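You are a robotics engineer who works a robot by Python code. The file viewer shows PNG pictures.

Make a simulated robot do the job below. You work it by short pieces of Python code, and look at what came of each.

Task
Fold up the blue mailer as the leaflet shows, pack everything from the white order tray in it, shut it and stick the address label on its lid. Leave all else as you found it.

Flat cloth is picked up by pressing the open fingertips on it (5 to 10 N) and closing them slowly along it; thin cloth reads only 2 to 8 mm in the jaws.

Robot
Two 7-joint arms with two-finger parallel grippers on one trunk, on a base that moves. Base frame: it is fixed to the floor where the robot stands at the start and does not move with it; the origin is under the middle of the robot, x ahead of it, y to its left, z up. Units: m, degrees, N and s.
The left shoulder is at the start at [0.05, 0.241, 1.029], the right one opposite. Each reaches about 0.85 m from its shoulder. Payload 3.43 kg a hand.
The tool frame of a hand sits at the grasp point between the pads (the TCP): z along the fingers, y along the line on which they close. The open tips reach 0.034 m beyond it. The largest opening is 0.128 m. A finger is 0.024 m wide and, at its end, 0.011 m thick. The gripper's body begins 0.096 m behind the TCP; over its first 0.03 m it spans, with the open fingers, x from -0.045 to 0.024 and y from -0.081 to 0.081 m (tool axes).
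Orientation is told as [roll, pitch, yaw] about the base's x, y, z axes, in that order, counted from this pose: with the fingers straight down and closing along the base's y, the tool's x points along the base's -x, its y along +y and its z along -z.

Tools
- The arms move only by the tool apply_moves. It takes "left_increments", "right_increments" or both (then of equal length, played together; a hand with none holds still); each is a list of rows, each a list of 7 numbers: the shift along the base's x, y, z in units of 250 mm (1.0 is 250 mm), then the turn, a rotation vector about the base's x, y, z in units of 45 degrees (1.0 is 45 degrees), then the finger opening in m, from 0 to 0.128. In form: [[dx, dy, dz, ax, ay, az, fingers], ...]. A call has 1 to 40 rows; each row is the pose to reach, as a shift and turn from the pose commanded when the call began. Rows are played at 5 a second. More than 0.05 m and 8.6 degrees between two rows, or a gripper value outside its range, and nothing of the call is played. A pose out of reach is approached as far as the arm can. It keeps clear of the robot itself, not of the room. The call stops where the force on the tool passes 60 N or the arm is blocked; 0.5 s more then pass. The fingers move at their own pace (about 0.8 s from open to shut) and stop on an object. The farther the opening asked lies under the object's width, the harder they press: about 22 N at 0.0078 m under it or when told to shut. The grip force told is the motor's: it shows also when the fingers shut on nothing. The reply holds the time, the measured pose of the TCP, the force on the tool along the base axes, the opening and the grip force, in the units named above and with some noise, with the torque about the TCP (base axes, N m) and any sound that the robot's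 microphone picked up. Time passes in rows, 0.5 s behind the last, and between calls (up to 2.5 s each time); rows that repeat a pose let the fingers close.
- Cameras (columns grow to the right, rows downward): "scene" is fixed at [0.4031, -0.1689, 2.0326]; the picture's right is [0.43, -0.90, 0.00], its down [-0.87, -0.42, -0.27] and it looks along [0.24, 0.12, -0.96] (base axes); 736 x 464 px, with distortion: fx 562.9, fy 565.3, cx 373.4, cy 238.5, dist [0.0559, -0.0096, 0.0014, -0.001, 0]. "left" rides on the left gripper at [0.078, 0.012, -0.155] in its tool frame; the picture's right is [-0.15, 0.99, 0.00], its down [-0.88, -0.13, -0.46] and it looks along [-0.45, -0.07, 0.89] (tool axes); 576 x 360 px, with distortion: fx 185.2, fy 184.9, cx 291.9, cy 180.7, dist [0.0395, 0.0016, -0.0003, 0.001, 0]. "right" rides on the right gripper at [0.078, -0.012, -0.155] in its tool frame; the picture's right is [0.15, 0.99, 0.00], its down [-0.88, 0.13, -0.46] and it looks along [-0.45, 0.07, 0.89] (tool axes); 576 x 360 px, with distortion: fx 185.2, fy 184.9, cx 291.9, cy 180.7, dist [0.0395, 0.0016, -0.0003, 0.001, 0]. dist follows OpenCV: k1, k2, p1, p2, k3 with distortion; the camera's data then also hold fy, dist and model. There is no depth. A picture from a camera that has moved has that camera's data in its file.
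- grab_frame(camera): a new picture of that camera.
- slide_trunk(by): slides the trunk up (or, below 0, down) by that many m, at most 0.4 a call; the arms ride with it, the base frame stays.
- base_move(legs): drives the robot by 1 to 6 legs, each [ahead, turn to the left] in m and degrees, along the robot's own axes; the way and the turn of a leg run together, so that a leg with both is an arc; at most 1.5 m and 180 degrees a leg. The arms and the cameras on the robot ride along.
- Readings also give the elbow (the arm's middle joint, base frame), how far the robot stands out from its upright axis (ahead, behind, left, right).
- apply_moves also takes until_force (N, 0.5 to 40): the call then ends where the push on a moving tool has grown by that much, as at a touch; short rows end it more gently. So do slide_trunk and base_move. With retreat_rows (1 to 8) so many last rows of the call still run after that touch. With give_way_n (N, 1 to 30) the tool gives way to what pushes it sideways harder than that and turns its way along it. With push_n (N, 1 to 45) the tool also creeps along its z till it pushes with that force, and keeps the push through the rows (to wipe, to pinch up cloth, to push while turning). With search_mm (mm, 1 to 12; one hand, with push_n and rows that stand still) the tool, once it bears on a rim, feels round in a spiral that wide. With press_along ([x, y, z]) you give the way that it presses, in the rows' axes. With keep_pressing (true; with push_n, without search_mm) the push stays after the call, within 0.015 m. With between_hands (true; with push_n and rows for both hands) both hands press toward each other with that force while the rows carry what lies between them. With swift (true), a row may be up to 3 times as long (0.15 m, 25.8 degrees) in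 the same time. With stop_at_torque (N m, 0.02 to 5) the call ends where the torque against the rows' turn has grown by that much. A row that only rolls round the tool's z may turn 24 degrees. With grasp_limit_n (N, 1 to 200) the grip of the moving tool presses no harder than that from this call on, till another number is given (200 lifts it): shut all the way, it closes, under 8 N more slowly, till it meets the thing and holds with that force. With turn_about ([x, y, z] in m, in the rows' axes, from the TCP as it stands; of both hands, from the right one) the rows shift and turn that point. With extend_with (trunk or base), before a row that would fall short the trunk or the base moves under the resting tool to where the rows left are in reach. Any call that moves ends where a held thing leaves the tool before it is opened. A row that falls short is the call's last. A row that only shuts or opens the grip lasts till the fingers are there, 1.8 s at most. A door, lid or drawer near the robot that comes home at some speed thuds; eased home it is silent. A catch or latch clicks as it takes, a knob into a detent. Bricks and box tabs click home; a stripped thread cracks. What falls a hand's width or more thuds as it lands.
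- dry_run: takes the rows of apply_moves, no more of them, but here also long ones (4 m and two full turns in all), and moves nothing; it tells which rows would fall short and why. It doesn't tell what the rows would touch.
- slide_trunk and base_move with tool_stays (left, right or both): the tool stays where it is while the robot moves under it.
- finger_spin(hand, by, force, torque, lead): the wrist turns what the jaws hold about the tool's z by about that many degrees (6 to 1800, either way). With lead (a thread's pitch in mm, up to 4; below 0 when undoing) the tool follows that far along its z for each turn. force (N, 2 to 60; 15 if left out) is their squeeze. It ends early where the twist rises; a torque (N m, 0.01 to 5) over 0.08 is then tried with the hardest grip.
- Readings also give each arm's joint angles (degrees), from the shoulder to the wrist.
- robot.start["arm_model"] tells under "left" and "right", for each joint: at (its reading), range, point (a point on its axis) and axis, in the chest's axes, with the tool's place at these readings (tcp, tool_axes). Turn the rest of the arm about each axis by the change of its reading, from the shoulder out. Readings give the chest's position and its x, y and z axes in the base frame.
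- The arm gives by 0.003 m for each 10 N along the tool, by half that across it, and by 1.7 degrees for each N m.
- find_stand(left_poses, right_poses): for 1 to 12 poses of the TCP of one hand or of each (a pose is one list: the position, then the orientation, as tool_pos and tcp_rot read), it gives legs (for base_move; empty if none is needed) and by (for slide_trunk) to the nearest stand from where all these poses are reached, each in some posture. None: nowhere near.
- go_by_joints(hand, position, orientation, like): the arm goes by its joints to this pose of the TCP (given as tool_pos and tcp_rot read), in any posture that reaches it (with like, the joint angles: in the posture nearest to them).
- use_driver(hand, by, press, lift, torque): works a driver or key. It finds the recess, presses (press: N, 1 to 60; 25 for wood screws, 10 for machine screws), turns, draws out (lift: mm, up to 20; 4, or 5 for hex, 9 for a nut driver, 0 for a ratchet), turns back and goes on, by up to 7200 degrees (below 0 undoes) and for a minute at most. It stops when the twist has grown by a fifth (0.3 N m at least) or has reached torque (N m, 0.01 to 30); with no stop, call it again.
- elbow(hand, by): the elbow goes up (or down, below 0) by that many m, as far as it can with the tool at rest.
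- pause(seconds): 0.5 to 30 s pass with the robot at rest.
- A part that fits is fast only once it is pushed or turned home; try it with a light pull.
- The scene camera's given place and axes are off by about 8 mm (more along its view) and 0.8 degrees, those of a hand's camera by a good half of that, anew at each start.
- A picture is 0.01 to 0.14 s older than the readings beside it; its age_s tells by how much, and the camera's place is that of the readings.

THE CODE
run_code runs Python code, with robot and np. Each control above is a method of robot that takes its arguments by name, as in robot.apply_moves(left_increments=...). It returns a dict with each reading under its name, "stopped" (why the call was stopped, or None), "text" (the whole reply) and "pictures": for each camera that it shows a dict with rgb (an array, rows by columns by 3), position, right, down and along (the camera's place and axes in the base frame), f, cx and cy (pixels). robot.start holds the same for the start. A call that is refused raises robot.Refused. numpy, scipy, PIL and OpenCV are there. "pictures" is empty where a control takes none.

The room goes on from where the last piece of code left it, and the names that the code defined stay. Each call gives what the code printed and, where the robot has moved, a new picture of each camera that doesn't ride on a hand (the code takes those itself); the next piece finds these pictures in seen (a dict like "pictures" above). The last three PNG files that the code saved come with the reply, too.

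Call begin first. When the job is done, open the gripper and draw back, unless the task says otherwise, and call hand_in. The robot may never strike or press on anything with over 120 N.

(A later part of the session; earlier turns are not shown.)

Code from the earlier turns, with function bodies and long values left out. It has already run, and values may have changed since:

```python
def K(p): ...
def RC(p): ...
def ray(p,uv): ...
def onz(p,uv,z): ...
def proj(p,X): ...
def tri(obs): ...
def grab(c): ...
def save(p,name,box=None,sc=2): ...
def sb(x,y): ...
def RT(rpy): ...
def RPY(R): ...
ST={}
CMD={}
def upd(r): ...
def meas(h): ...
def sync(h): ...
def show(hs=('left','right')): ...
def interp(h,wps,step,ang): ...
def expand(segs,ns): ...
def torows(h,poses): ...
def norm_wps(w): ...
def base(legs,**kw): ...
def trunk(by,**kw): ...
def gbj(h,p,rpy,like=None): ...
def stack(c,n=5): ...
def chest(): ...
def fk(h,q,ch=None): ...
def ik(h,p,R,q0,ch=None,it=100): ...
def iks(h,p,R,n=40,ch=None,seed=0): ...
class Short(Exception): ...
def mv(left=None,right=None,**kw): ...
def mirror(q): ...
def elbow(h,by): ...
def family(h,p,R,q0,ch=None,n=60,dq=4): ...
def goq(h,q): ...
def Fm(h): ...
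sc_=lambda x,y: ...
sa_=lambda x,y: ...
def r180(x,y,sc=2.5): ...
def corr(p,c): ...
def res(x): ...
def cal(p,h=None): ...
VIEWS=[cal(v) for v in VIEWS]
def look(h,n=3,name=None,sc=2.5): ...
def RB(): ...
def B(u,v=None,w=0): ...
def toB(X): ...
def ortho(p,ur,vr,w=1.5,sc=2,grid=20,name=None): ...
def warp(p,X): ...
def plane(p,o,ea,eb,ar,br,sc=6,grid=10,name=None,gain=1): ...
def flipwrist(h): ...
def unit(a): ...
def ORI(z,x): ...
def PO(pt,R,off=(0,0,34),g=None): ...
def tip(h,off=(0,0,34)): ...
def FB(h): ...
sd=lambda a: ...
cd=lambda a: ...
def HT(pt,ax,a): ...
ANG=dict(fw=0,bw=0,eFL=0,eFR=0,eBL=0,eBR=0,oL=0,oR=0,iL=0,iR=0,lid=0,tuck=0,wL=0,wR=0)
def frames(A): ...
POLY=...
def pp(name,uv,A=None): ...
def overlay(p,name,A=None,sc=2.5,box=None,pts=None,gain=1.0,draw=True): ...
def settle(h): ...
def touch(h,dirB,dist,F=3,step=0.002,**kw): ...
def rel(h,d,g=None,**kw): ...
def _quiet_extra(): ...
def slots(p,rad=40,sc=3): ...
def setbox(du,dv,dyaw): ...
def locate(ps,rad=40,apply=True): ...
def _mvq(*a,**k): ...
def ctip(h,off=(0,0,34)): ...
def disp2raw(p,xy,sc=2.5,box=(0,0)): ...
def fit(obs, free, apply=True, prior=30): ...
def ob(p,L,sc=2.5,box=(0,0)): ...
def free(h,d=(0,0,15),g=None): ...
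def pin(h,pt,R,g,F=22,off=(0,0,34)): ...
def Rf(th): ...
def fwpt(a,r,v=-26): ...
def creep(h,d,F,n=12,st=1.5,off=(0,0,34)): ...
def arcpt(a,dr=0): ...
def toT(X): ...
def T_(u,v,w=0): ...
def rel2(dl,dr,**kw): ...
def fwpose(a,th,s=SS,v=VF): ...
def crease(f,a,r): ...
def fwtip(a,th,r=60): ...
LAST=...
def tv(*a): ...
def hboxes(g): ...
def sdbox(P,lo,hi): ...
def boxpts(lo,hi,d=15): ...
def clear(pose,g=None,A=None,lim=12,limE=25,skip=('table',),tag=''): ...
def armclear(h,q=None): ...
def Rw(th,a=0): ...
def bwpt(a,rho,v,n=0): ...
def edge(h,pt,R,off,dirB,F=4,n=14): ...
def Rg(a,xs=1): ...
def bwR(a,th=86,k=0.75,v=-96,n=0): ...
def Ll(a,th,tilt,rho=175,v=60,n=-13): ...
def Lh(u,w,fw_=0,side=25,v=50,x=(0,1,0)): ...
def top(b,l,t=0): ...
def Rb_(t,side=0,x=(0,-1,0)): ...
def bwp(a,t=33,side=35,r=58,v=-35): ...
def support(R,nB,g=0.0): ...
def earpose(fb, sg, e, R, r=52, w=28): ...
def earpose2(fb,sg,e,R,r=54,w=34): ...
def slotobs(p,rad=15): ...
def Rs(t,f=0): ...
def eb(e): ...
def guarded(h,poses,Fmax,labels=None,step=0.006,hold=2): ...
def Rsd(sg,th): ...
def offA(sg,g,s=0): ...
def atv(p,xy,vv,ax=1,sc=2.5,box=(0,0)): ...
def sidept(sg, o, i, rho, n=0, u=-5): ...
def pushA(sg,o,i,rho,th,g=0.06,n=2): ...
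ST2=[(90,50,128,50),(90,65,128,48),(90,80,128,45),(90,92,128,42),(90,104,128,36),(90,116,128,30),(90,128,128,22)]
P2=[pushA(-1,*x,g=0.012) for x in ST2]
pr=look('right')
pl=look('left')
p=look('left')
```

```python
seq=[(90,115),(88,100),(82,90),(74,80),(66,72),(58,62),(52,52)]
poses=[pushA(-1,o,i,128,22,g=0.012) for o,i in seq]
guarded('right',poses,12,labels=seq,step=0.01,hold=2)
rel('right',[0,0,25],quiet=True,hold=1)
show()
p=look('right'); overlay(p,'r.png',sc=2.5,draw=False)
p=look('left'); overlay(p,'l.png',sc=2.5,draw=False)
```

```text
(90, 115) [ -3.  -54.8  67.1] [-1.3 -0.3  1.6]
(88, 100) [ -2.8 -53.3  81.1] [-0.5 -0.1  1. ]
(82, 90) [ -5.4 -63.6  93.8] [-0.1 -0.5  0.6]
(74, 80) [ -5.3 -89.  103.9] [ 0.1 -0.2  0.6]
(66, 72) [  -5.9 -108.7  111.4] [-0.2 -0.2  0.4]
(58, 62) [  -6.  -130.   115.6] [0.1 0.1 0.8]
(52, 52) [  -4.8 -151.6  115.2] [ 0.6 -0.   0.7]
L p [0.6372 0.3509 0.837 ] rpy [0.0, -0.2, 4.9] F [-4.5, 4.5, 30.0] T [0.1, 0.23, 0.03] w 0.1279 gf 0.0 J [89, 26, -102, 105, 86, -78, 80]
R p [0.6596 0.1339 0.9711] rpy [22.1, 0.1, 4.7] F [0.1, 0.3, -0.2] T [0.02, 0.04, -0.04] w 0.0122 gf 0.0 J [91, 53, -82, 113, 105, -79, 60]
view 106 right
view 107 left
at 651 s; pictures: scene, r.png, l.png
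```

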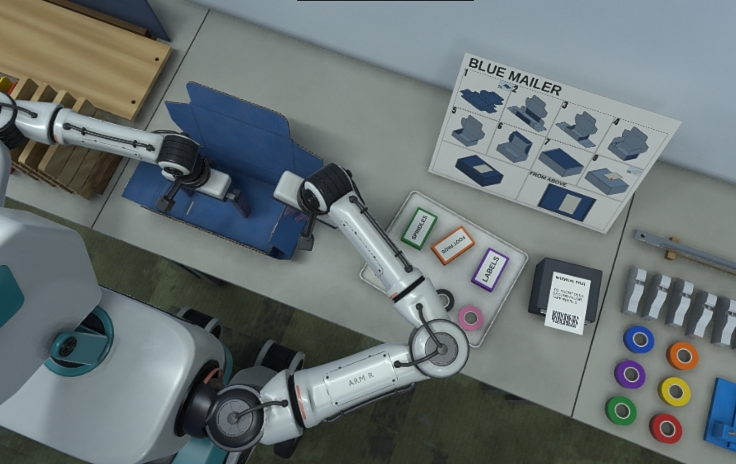

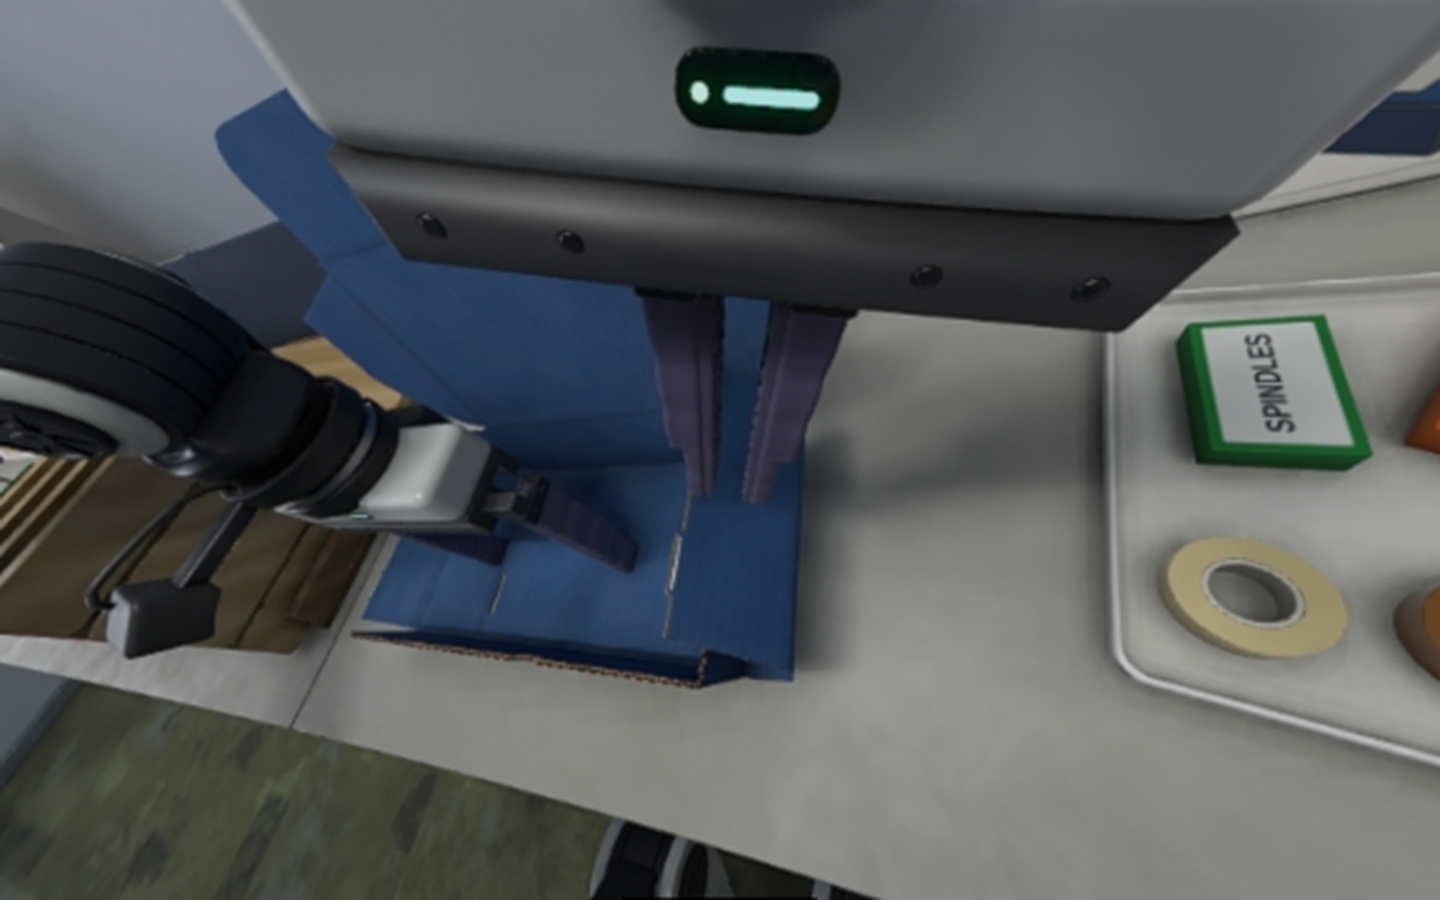

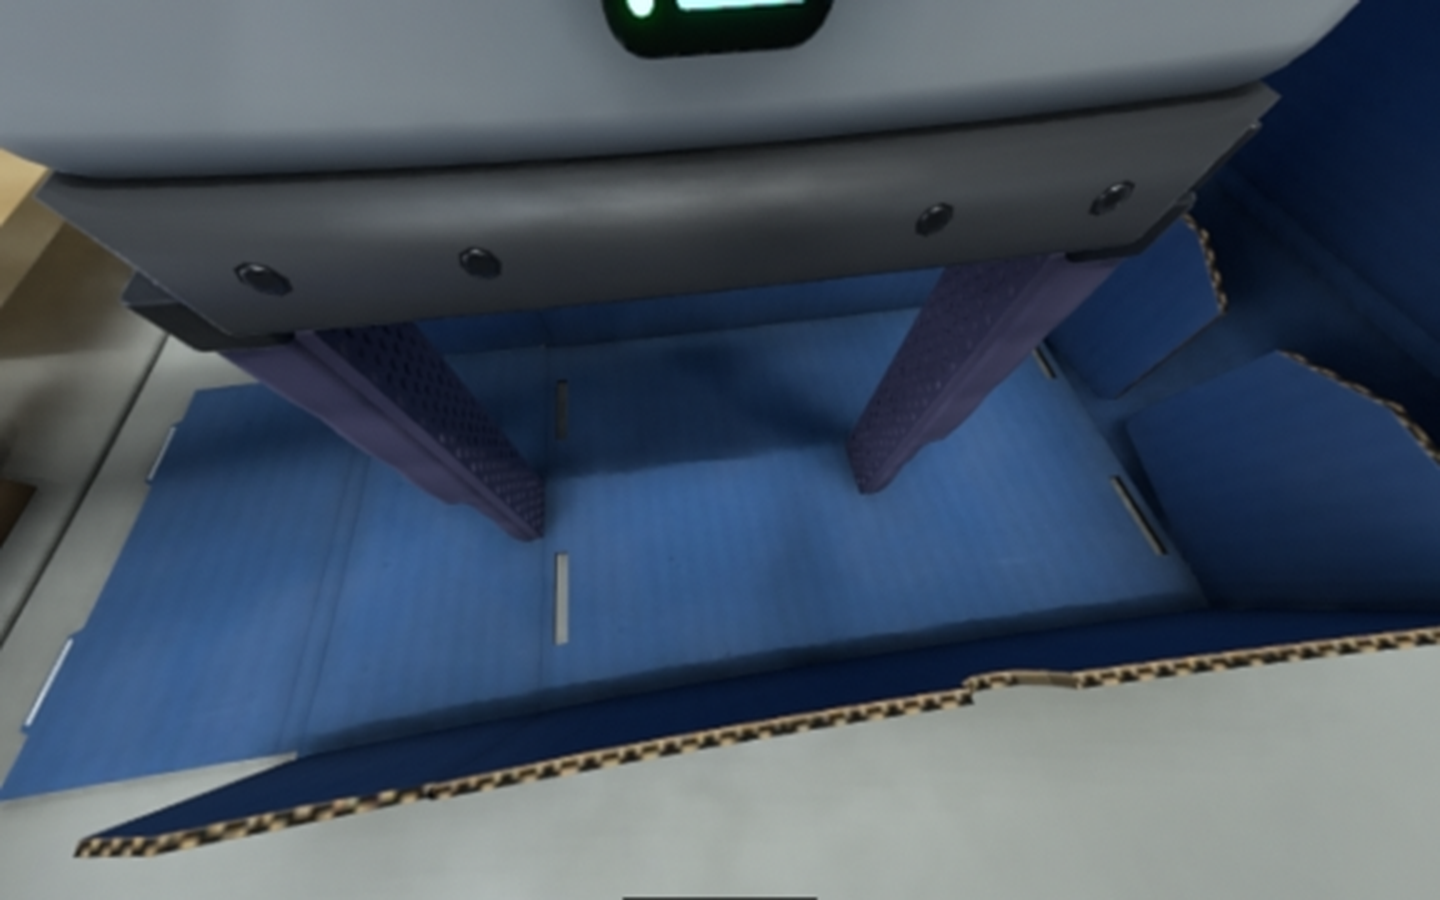

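```python
print({k:v for k,v in POLY.items() if k[-1]=='R'})
ANG.update(oR=58,iR=70)
overlay(VIEWS[106],'r.png',sc=2.5)
overlay(VIEWS[107],'l.png',sc=2.5)
```

```text
{'eFR': [(-82, -117), (-150, -117), (-147, -167), (-134, -192), (-84, -192)], 'eBR': [(82, -117), (150, -117), (147, -167), (134, -192), (84, -192)], 'oR': [(-80, -120), (80, -120), (80, -194), (-80, -194)], 'sR': [(-77, -194), (77, -194), (77, -200), (-77, -200)], 'iR': [(-77, -200), (77, -200), (73, -272), (-73, -272)], 'wR': [(155, -110), (158, -122), (168, -137), (190, -157), (220, -174), (278, -174), (300, -110)]}
at 651 s; pictures: r.png, l.png
```

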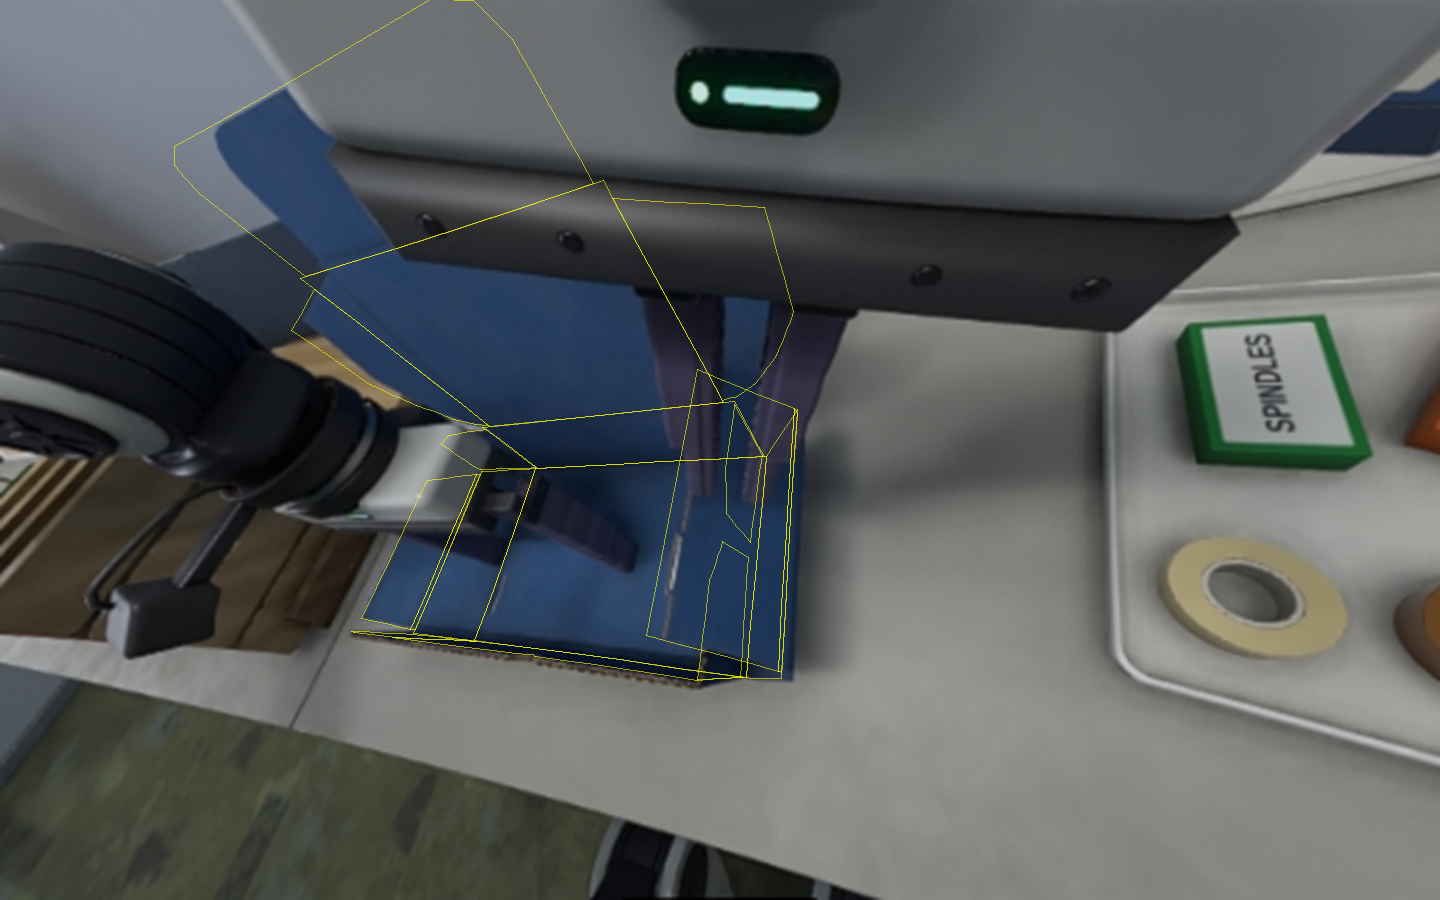

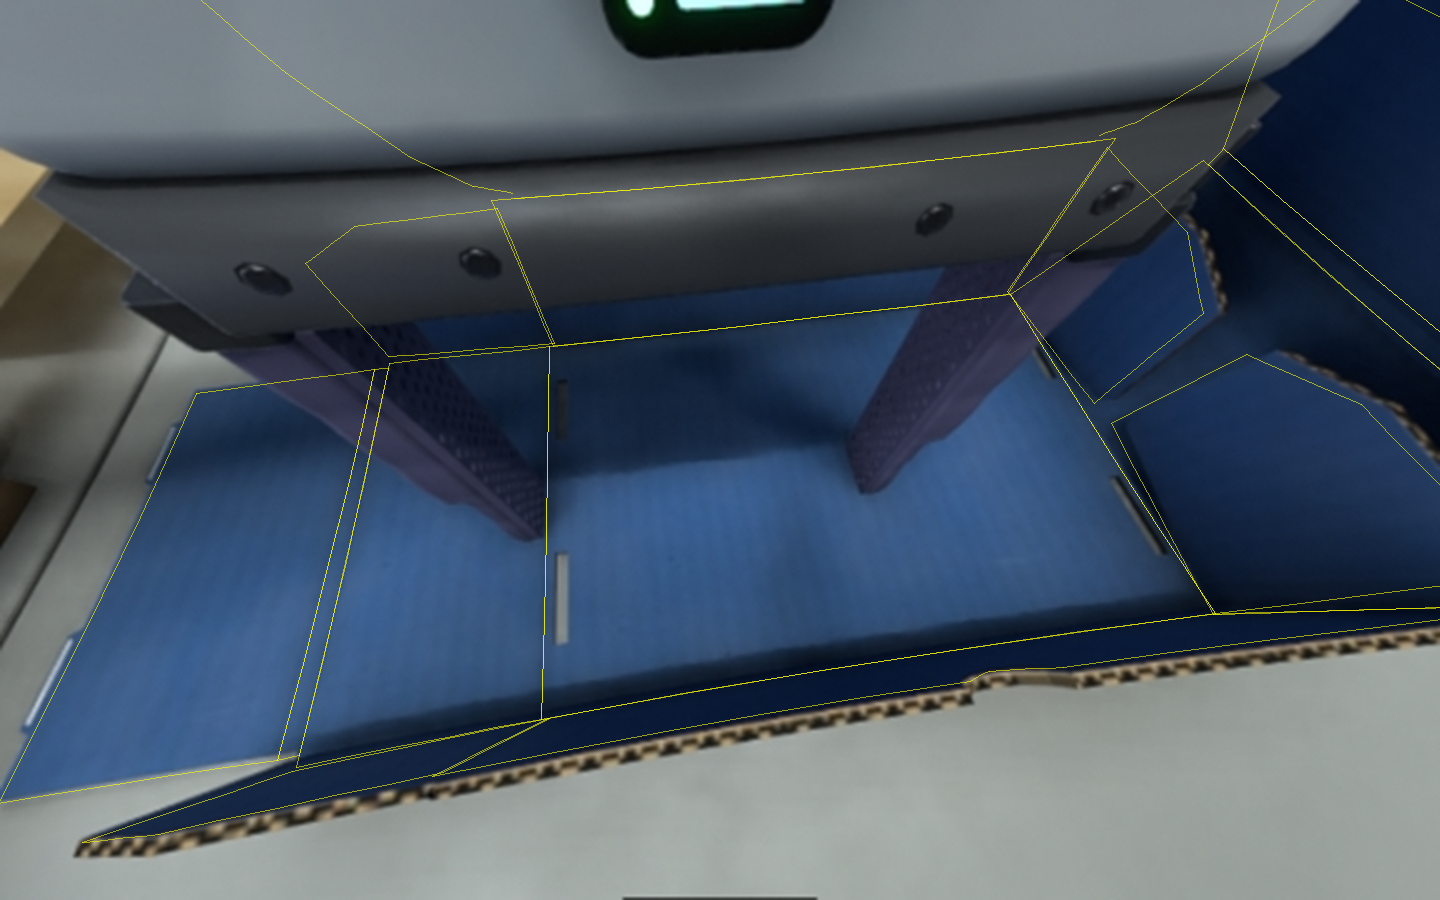

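```python
ANG.update(oR=53,iR=68,eFR=84,eBR=84)
def poseA(sg,o,rho,th,g,n=2,back=0):
    pt,nb=sidept(sg,o,0,rho,n); R=Rsd(sg,th)
    return PO(pt,R,np.array(offA(sg,g))+[0,0,back],g)
def strad(sg,o,i,rA,rB,nA=2,nB=2):
    a,_=sidept(sg,o,i,rA,nA); b,_=sidept(sg,o,i,rB,nB)
    d=b-a; g=np.hypot(d[1],d[2])/1000; th=np.degrees(np.arctan2(d[2],-sg*d[1]))
    return PO(a,Rsd(sg,th),offA(sg,g),g),(round(th,1),round(g*1000,1),a.round(0).tolist(),b.round(0).tolist())
for s in [(90,68,55,130),(90,85,52,130),(90,100,48,130),(90,115,43,130),(90,130,38,130),(90,145,33,130),(90,160,29,130),(90,170,27,130),(90,180,26,130)]:
    x,info=strad(-1,*s); print(s,info); clear(x,A=dict(ANG,oR=s[0],iR=s[1]),lim=6)
P0=poseA(-1,53,55,55,0.105,n=10,back=70); P1=poseA(-1,53,55,55,0.105,n=10)
clear(P0,tag='P0'); clear(P1,tag='P1')
up=(CMD['right'][0]+RB()@np.array([0,-0.04,0.02]),None,0.012)
mv(right=[up,(P0[0],P0[1],0.105),P1,poseA(-1,90,55,45,0.09)],dry=True)
```

```text
(90, 68, 55, 130) (np.float64(41.2), np.float64(67.7), [-5.0, -122.0, 56.0], [-5.0, -71.0, 101.0])
 {'f-/eFR': -1, 'f-/eBR': 2, 'f-/oR': 2, 'f+/iR': 3}
(90, 85, 52, 130) (np.float64(30.5), np.float64(64.6), [-5.0, -122.0, 53.0], [-5.0, -66.0, 86.0])
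 {'f-/eFR': -1, 'f-/eBR': 2, 'f-/oR': 3, 'f+/iR': 3}
(90, 100, 48, 130) (np.float64(22.4), np.float64(60.8), [-5.0, -122.0, 49.0], [-5.0, -66.0, 72.0])
 {'f-/eFR': -2, 'f-/eBR': 2, 'f-/oR': 2, 'f+/iR': 3}
(90, 115, 43, 130) (np.float64(15.6), np.float64(55.3), [-5.0, -122.0, 44.0], [-5.0, -69.0, 59.0])
 {'f-/eFR': -2, 'f-/eBR': 1, 'f-/oR': 2, 'f+/iR': 3}
(90, 130, 38, 130) (np.float64(9.6), np.float64(47.7), [-5.0, -122.0, 39.0], [-5.0, -75.0, 47.0])
 {'f-/eFR': -2, 'f-/eBR': 1, 'f-/oR': 2, 'f+/iR': 3}
(90, 145, 33, 130) (np.float64(4.5), np.float64(38.2), [-5.0, -122.0, 34.0], [-5.0, -84.0, 37.0])
 {'f-/eFR': -3, 'f-/eBR': 1, 'f-/oR': 2, 'f-/sR': 5, 'f+/iR': 3}
(90, 160, 29, 130) (np.float64(-0.6), np.float64(26.9), [-5.0, -122.0, 30.0], [-5.0, -95.0, 30.0])
 {'f-/eFR': -3, 'f-/eBR': 0, 'f-/oR': 2, 'F-/oR': 2, 'f-/sR': 2, 'F-/sR': 2, 'f+/iR': 3}
(90, 170, 27, 130) (np.float64(-4.2), np.float64(18.7), [-5.0, -122.0, 28.0], [-5.0, -103.0, 27.0])
 {'f-/eFR': -5, 'f-/eBR': 0, 'f-/oR': -1, 'F-/oR': -1, 'f-/sR': 1, 'F-/sR': -1, 'f+/iR': 3, 'f-/iR': 5, 'F-/iR': 4}
(90, 180, 26, 130) (np.float64(-11.3), np.float64(10.2), [-5.0, -122.0, 27.0], [-5.0, -112.0, 25.0])
 {'f-/eFR': -5, 'f-/eBR': 0, 'f-/oR': -5, 'F-/oR': -1, 'f-/sR': 1, 'F-/sR': -2, 'f+/iR': 3, 'f-/iR': 0, 'F-/iR': -2}
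P0 {}
P1 {'f-/oR': 10}
dry 12 every row is in reach
at 651 s; pictures: scene
```

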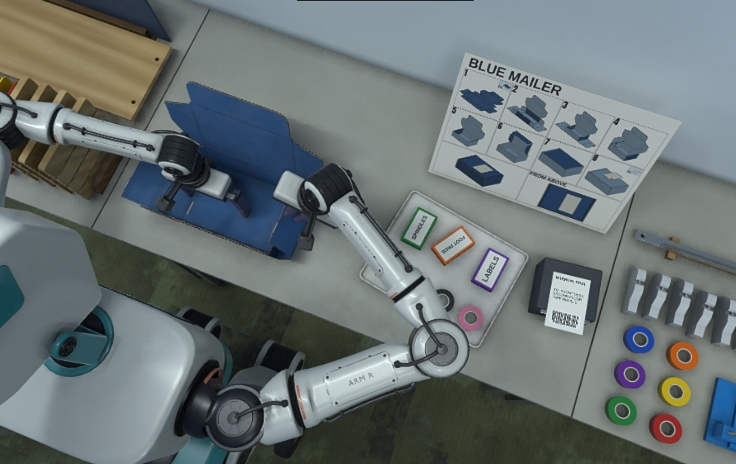

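```python
Pm=(P0[0]+np.array([0,0,0.05]),P0[1],0.105)
mv(right=[up,Pm,(P0[0],P0[1],0.105)],hold=2); print(armclear('right'))
mv(right=[P1],step=0.012,hold=2)
p=look('right'); overlay(p,'r.png',sc=2.5)
```

```text
R p [0.6622 0.0828 0.9429] rpy [55.0, 0.1, 4.9] F [0.2, 0.3, 1.0] T [-0.03, -0.03, 0.02] w 0.1047 gf 0.1 J [71, 73, -79, 106, 135, -61, 16]
{}
R p [0.6568 0.1385 0.9024] rpy [55.1, 0.3, 4.9] F [0.6, 1.1, -0.5] T [0.02, -0.02, 0.04] w 0.1047 gf 0.1 J [68, 66, -82, 108, 129, -50, 19]
view 108 right
at 655 s; pictures: scene, r.png
```

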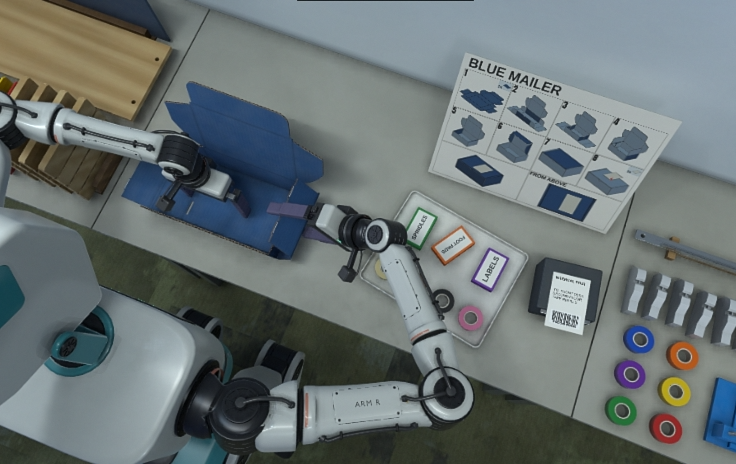

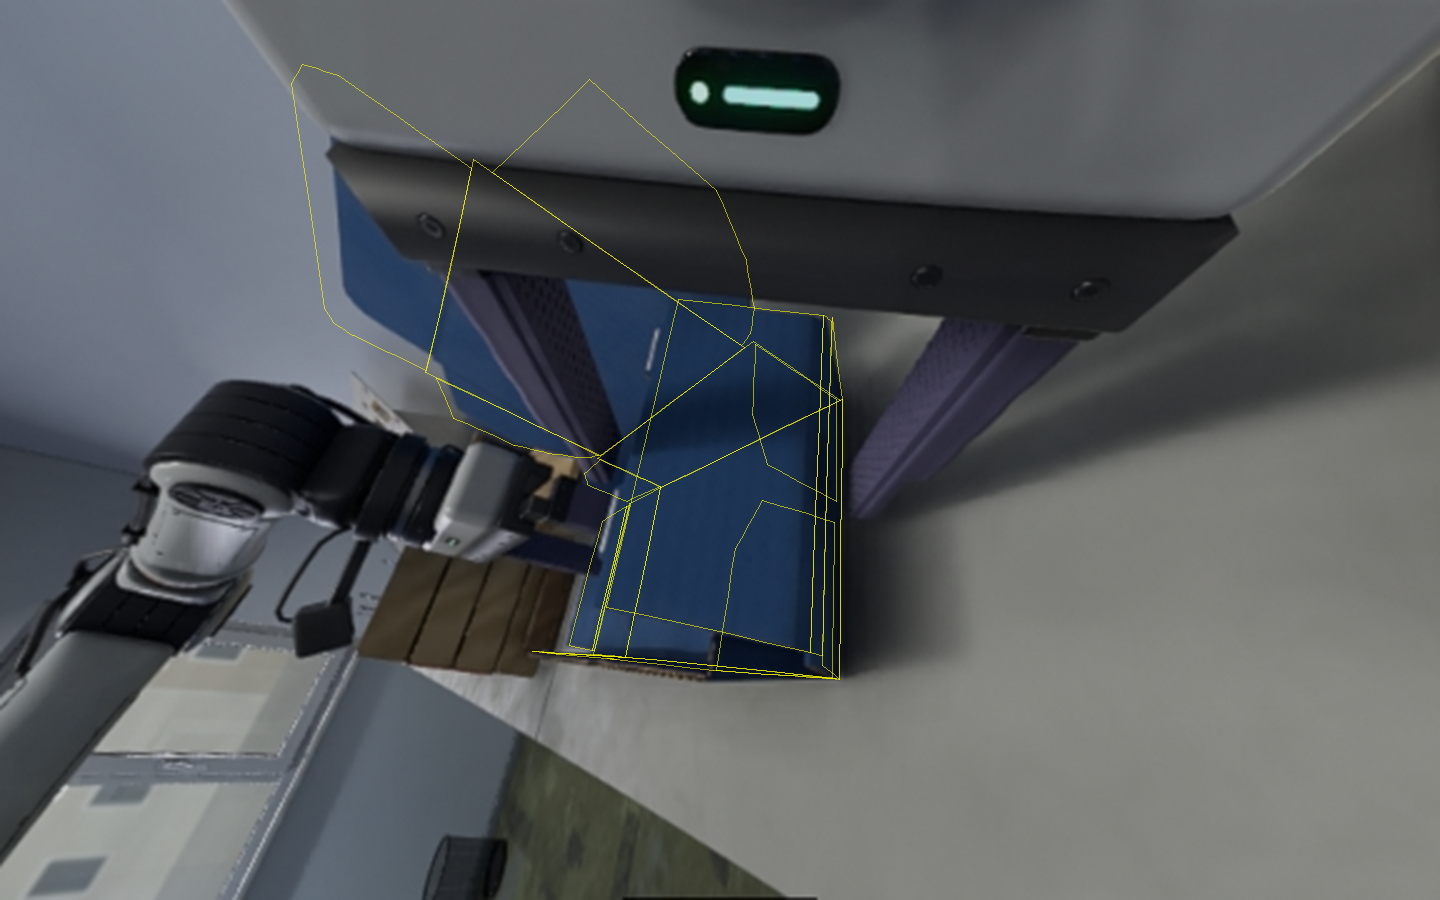

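```python
seq=[(58,55,0.105),(68,52,0.105),(78,49,0.10),(85,47,0.09),(90,46,0.08)]
guarded('right',[poseA(-1,o,55,th,g) for o,th,g in seq],12,labels=seq,step=0.008,hold=2)
ANG.update(oR=90,iR=66,eFR=90,eBR=90)
p=look('right'); overlay(p,'r.png',sc=2.5)
p=look('left'); overlay(p,'l.png',sc=2.5)
```

```text
(58, 55, 0.105) [  -5.1 -122.5   89.9] [-0.  -0.5  0.2]
(68, 52, 0.105) [  -3.7 -110.2   93.4] [ 0.3 -0.2 -0.4]
(78, 49, 0.1) [  -4.2 -101.5   93.2] [-0.2 -0.8 -0.2]
(85, 47, 0.09) [ -5.3 -96.4  88.1] [ 0.2 -1.  -0.2]
(90, 46, 0.08) [ -4.8 -96.4  83.1] [-0.8 -4.8 -0.8]
view 109 right
view 110 left
at 660 s; pictures: scene, r.png, l.png
```

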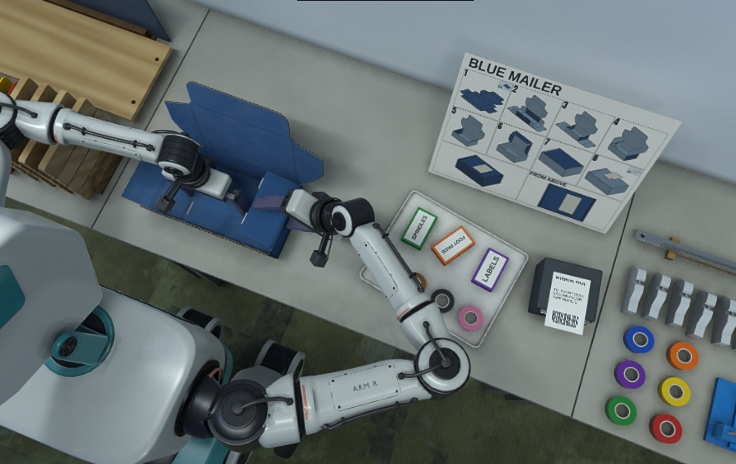

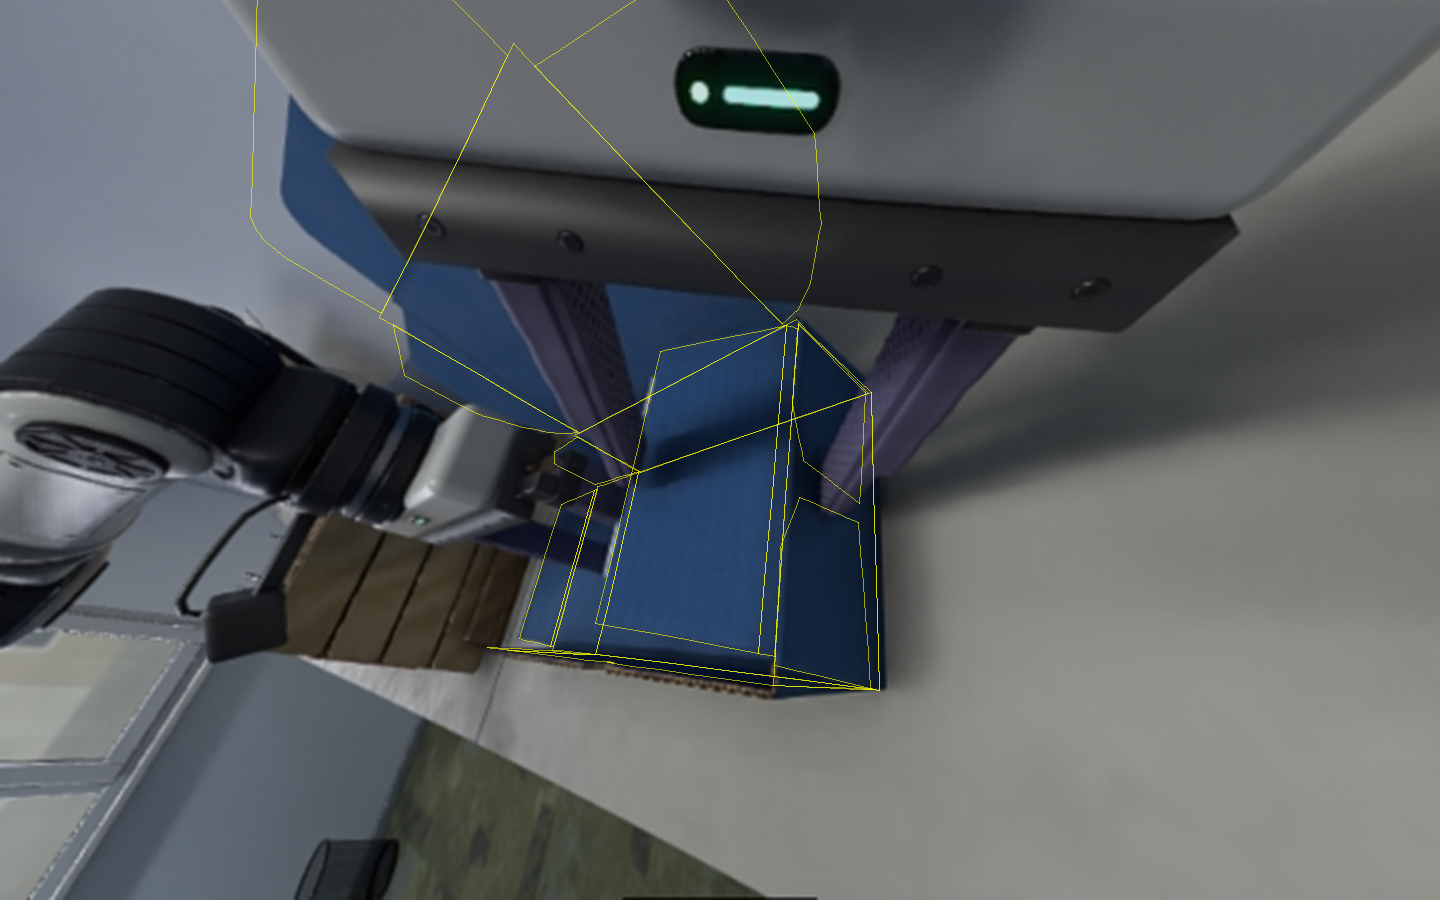

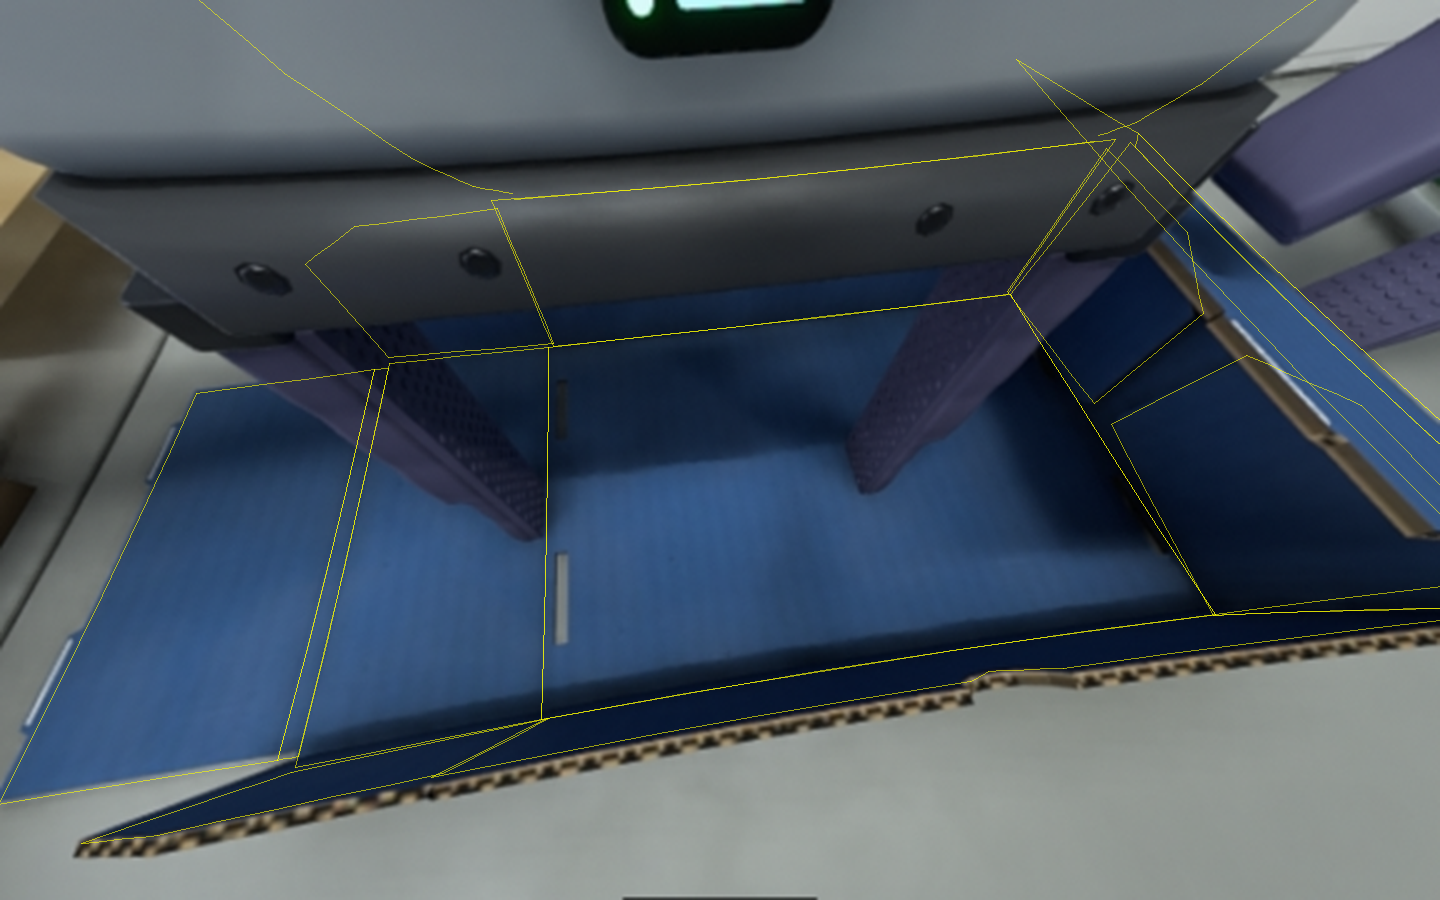

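```python
def strad2(sg,o,i,rA,rB,nA=3,nB=2,thmin=0):
    a,_=sidept(sg,o,i,rA,nA); b,_=sidept(sg,o,i,rB,nB)
    d=b-a; th=max(thmin,np.degrees(np.arctan2(d[2],-sg*d[1]))); g=(-sg*d[1]*cd(th)+d[2]*sd(th))/1000
    return PO(a,Rsd(sg,th),offA(sg,g),g)
seq=[(90,62,55,132),(90,75,54,131),(90,88,52,130),(90,100,48,130),(90,115,43,130),(90,130,38,130),(90,145,33,130),(90,155,30,130)]
for s in seq:
    mv(right=[strad2(-1,*s)],step=0.008,ang=4,hold=3,quiet=True); f=FB('right')
    print(s,tip('right').round(1),f.round(1),ST['right_width'],ST['right_finger_force'],[k for k in LAST['text'].split('\n') if 'ound' in k or 'click' in k])
    if np.linalg.norm(f)>14: print('GUARD'); break
ANG.update(iR=s[1])
p=look('right'); overlay(p,'r.png',sc=2.5,draw=False)
p=look('left'); overlay(p,'l.png',sc=2.5,draw=False)
```

```text
(90, 62, 55, 132) [ -4.7 -97.9  80. ] [-0.1 -3.2 -0.9] 0.0729 1.0 []
(90, 75, 54, 131) [ -5.5 -96.2  76.2] [ 0.  -3.2  0.7] 0.0689 1.2 []
(90, 88, 52, 130) [ -5.  -96.   68.9] [-0.7 -3.8  0.8] 0.065 1.5 []
(90, 100, 48, 130) [ -4.3 -95.4  62.8] [ 0.3 -3.7  2.5] 0.0626 0.8 []
(90, 115, 43, 130) [ -3.7 -96.6  53.2] [-0.1 -3.2  2.4] 0.058 2.2 []
STOPPED: stopped in row 5 (right hand): the held thing left the tool; the commanded pose is now the measured one
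(90, 130, 38, 130) [ -3.8 -99.6  48.3] [-0.1 -5.1  7. ] 0.052 0.3 []
(90, 145, 33, 130) [  -4.8 -105.    34.6] [-0.5 -0.4  3.3] 0.0394 0.5 []
(90, 155, 30, 130) [  -5.4 -108.3   30.2] [ 0.1 -1.3  1.6] 0.0327 2.0 []
view 111 right
view 112 left
at 669 s; pictures: scene, r.png, l.png
```

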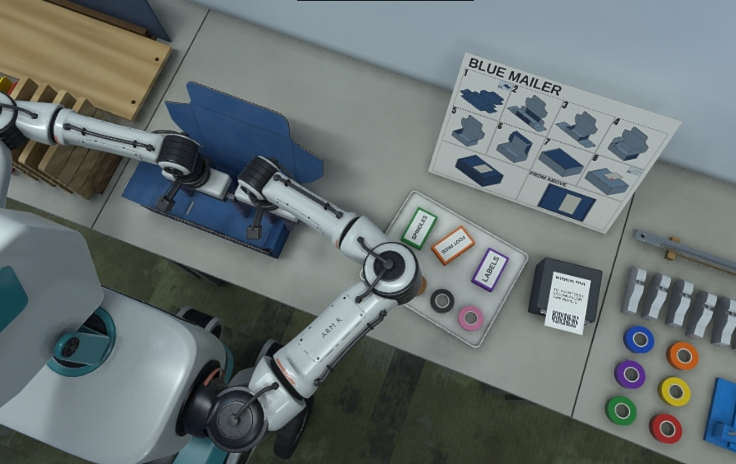

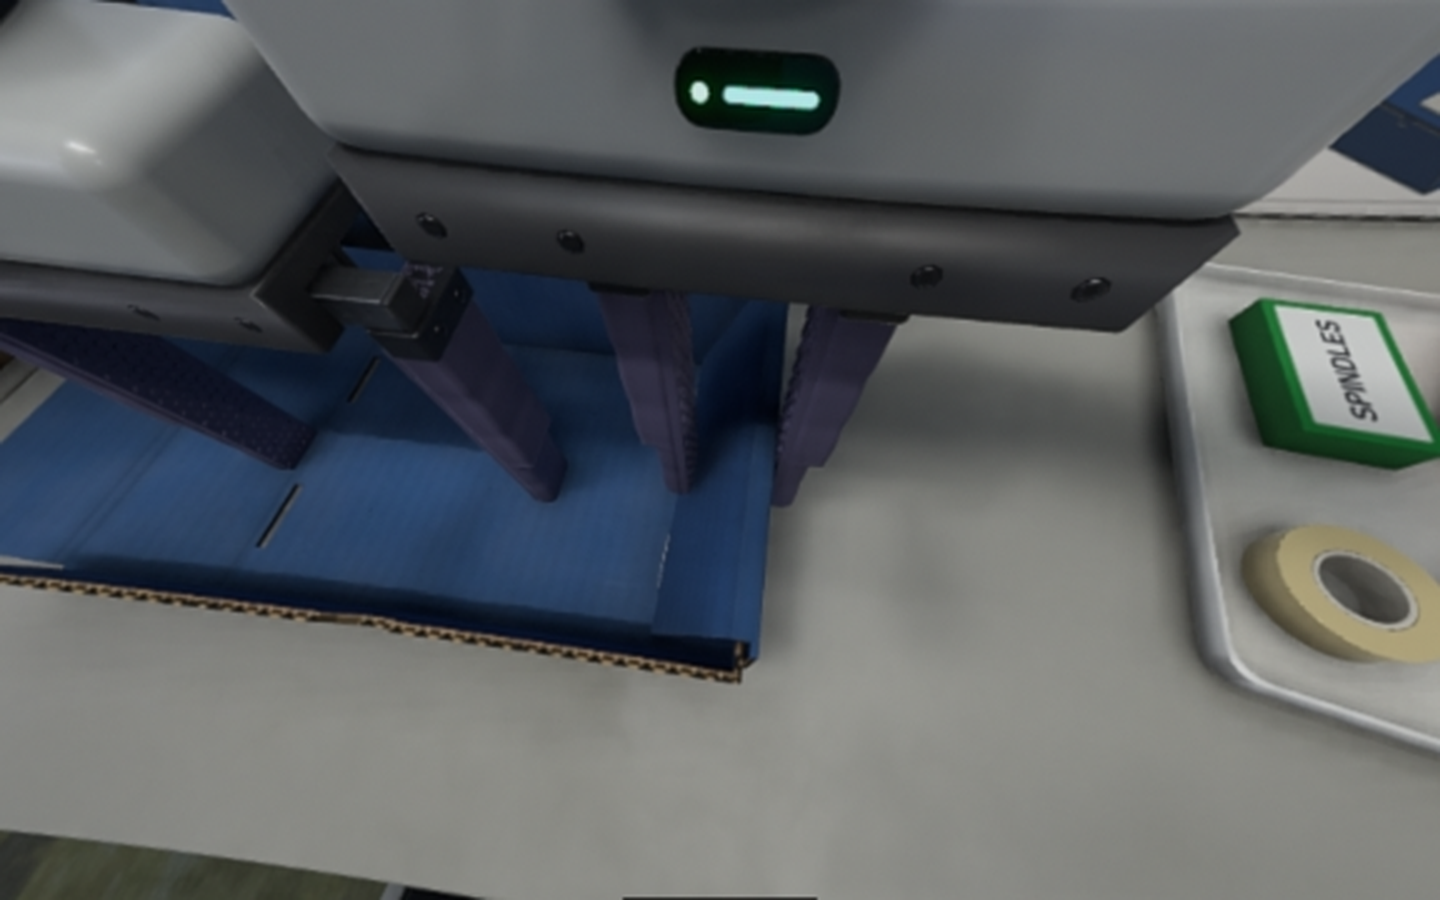

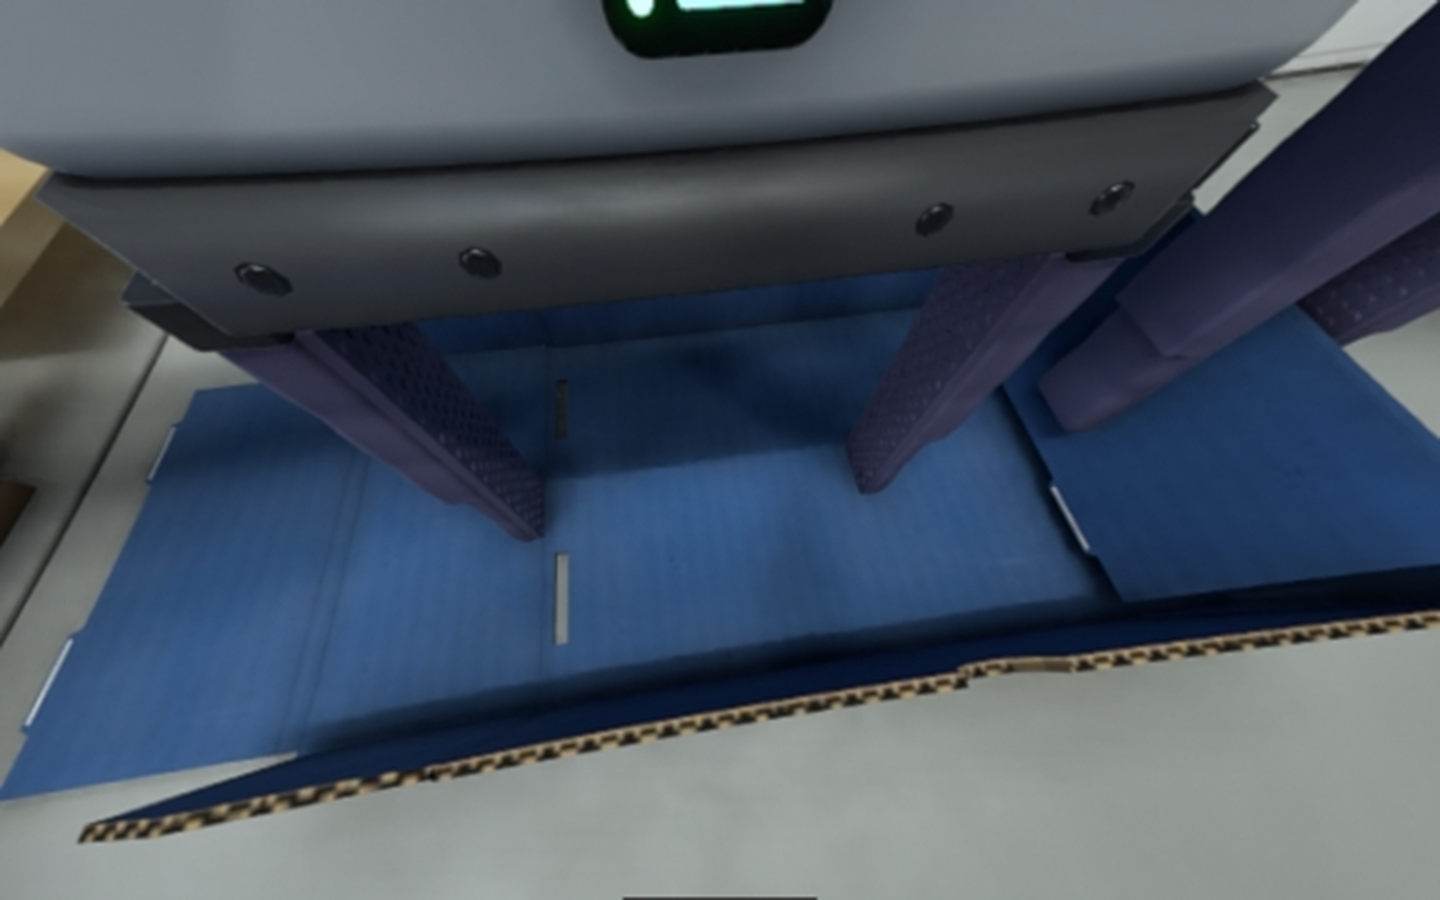

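```python
Rv=Rsd(-1,0)
for vc,w,g in [(-111,27,0.024),(-114,25,0.017),(-116,23,0.012),(-117.5,23,0.007),(-117.5,23,0.0)]:
    mv(right=[PO([-5,vc,w],Rv,g=g)],step=0.004,ang=4,hold=4,quiet=True); f=FB('right')
    print(vc,tip('right').round(1),f.round(1),ST['right_width'],ST['right_finger_force'])
    print('   ',LAST['text'][-200:] if ('click' in LAST['text'] or 'ound' in LAST['text']) else '')
    if np.linalg.norm(f)>16: print('GUARD'); break
ANG.update(iR=180)
print(LAST['text'])
p=look('right'); overlay(p,'r.png',sc=2.5,draw=False)
p=look('left'); overlay(p,'l.png',sc=2.5,draw=False)
```

```text
-111 [  -4.8 -112.    27.5] [ 0.2 -2.5  3.8] 0.0248 2.1
    
-114 [  -4.7 -114.8   25.7] [ 0.4 -2.5  4.8] 0.0193 5.7
    
-116 [  -3.8 -115.5   25. ] [-1.2 -1.5  8.6] 0.0165 12.4
    
-117.5 [  -4.4 -118.6   25.1] [ 0.2 -2.7  9. ] 0.0115 13.6
    
-117.5 [  -5.1 -120.1   25.2] [-0.6 -5.9  9.2] 0.0086 17.8
    
clock: 675.4
left_tool_pos: [0.6374, 0.3508, 0.837]
left_tcp_rot: [0.0, -0.3, 4.7]
left_force: [-2.5, 4.0, 29.6]
left_mean force: [-2.54, 4.3, 28.83]
left_still pressing with: 30
left_wrist_torque: [0.1, 0.24, -0.01]
left_width: 0.1279
left_finger_force: 0.0
left_joint angles: [89.9, 26.5, -101.6, 105.3, 86.6, -78.7, 79.5]
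left_elbow: [0.5404, 0.6312, 1.1338]
right_tool_pos: [0.6551, 0.1778, 0.8592]
right_tcp_rot: [-0.3, 0.0, 4.8]
right_force: [0.0, -6.7, 10.4]
right_mean force: [-0.1, -5.94, 9.19]
right_wrist_torque: [-0.07, -0.13, 0.04]
right_width: 0.0086
right_finger_force: 17.8
right_joint angles: [94.4, 29.6, -102.8, 106.8, 90.6, -79.0, 76.5]
right_elbow: [0.5923, -0.1088, 1.1528]
right joints allow a turn about the tool's z of: [90.0, -240.0]
trunk travel left (down, up): [-0.307, 0.094]
robot x, y, heading: [0.2387, 0.2411, 4.6]
stands out: [0.459, 0.28, 0.422, 0.44]
chest position: [0.2334, 0.2413, 1.1357]
chest axes: [[0.9968, 0.0803, 0.0029], [-0.0803, 0.9968, 0.0004], [-0.0028, -0.0007, 1.0]]
view 113 right
view 114 left
at 675 s; pictures: scene, r.png, l.png
```

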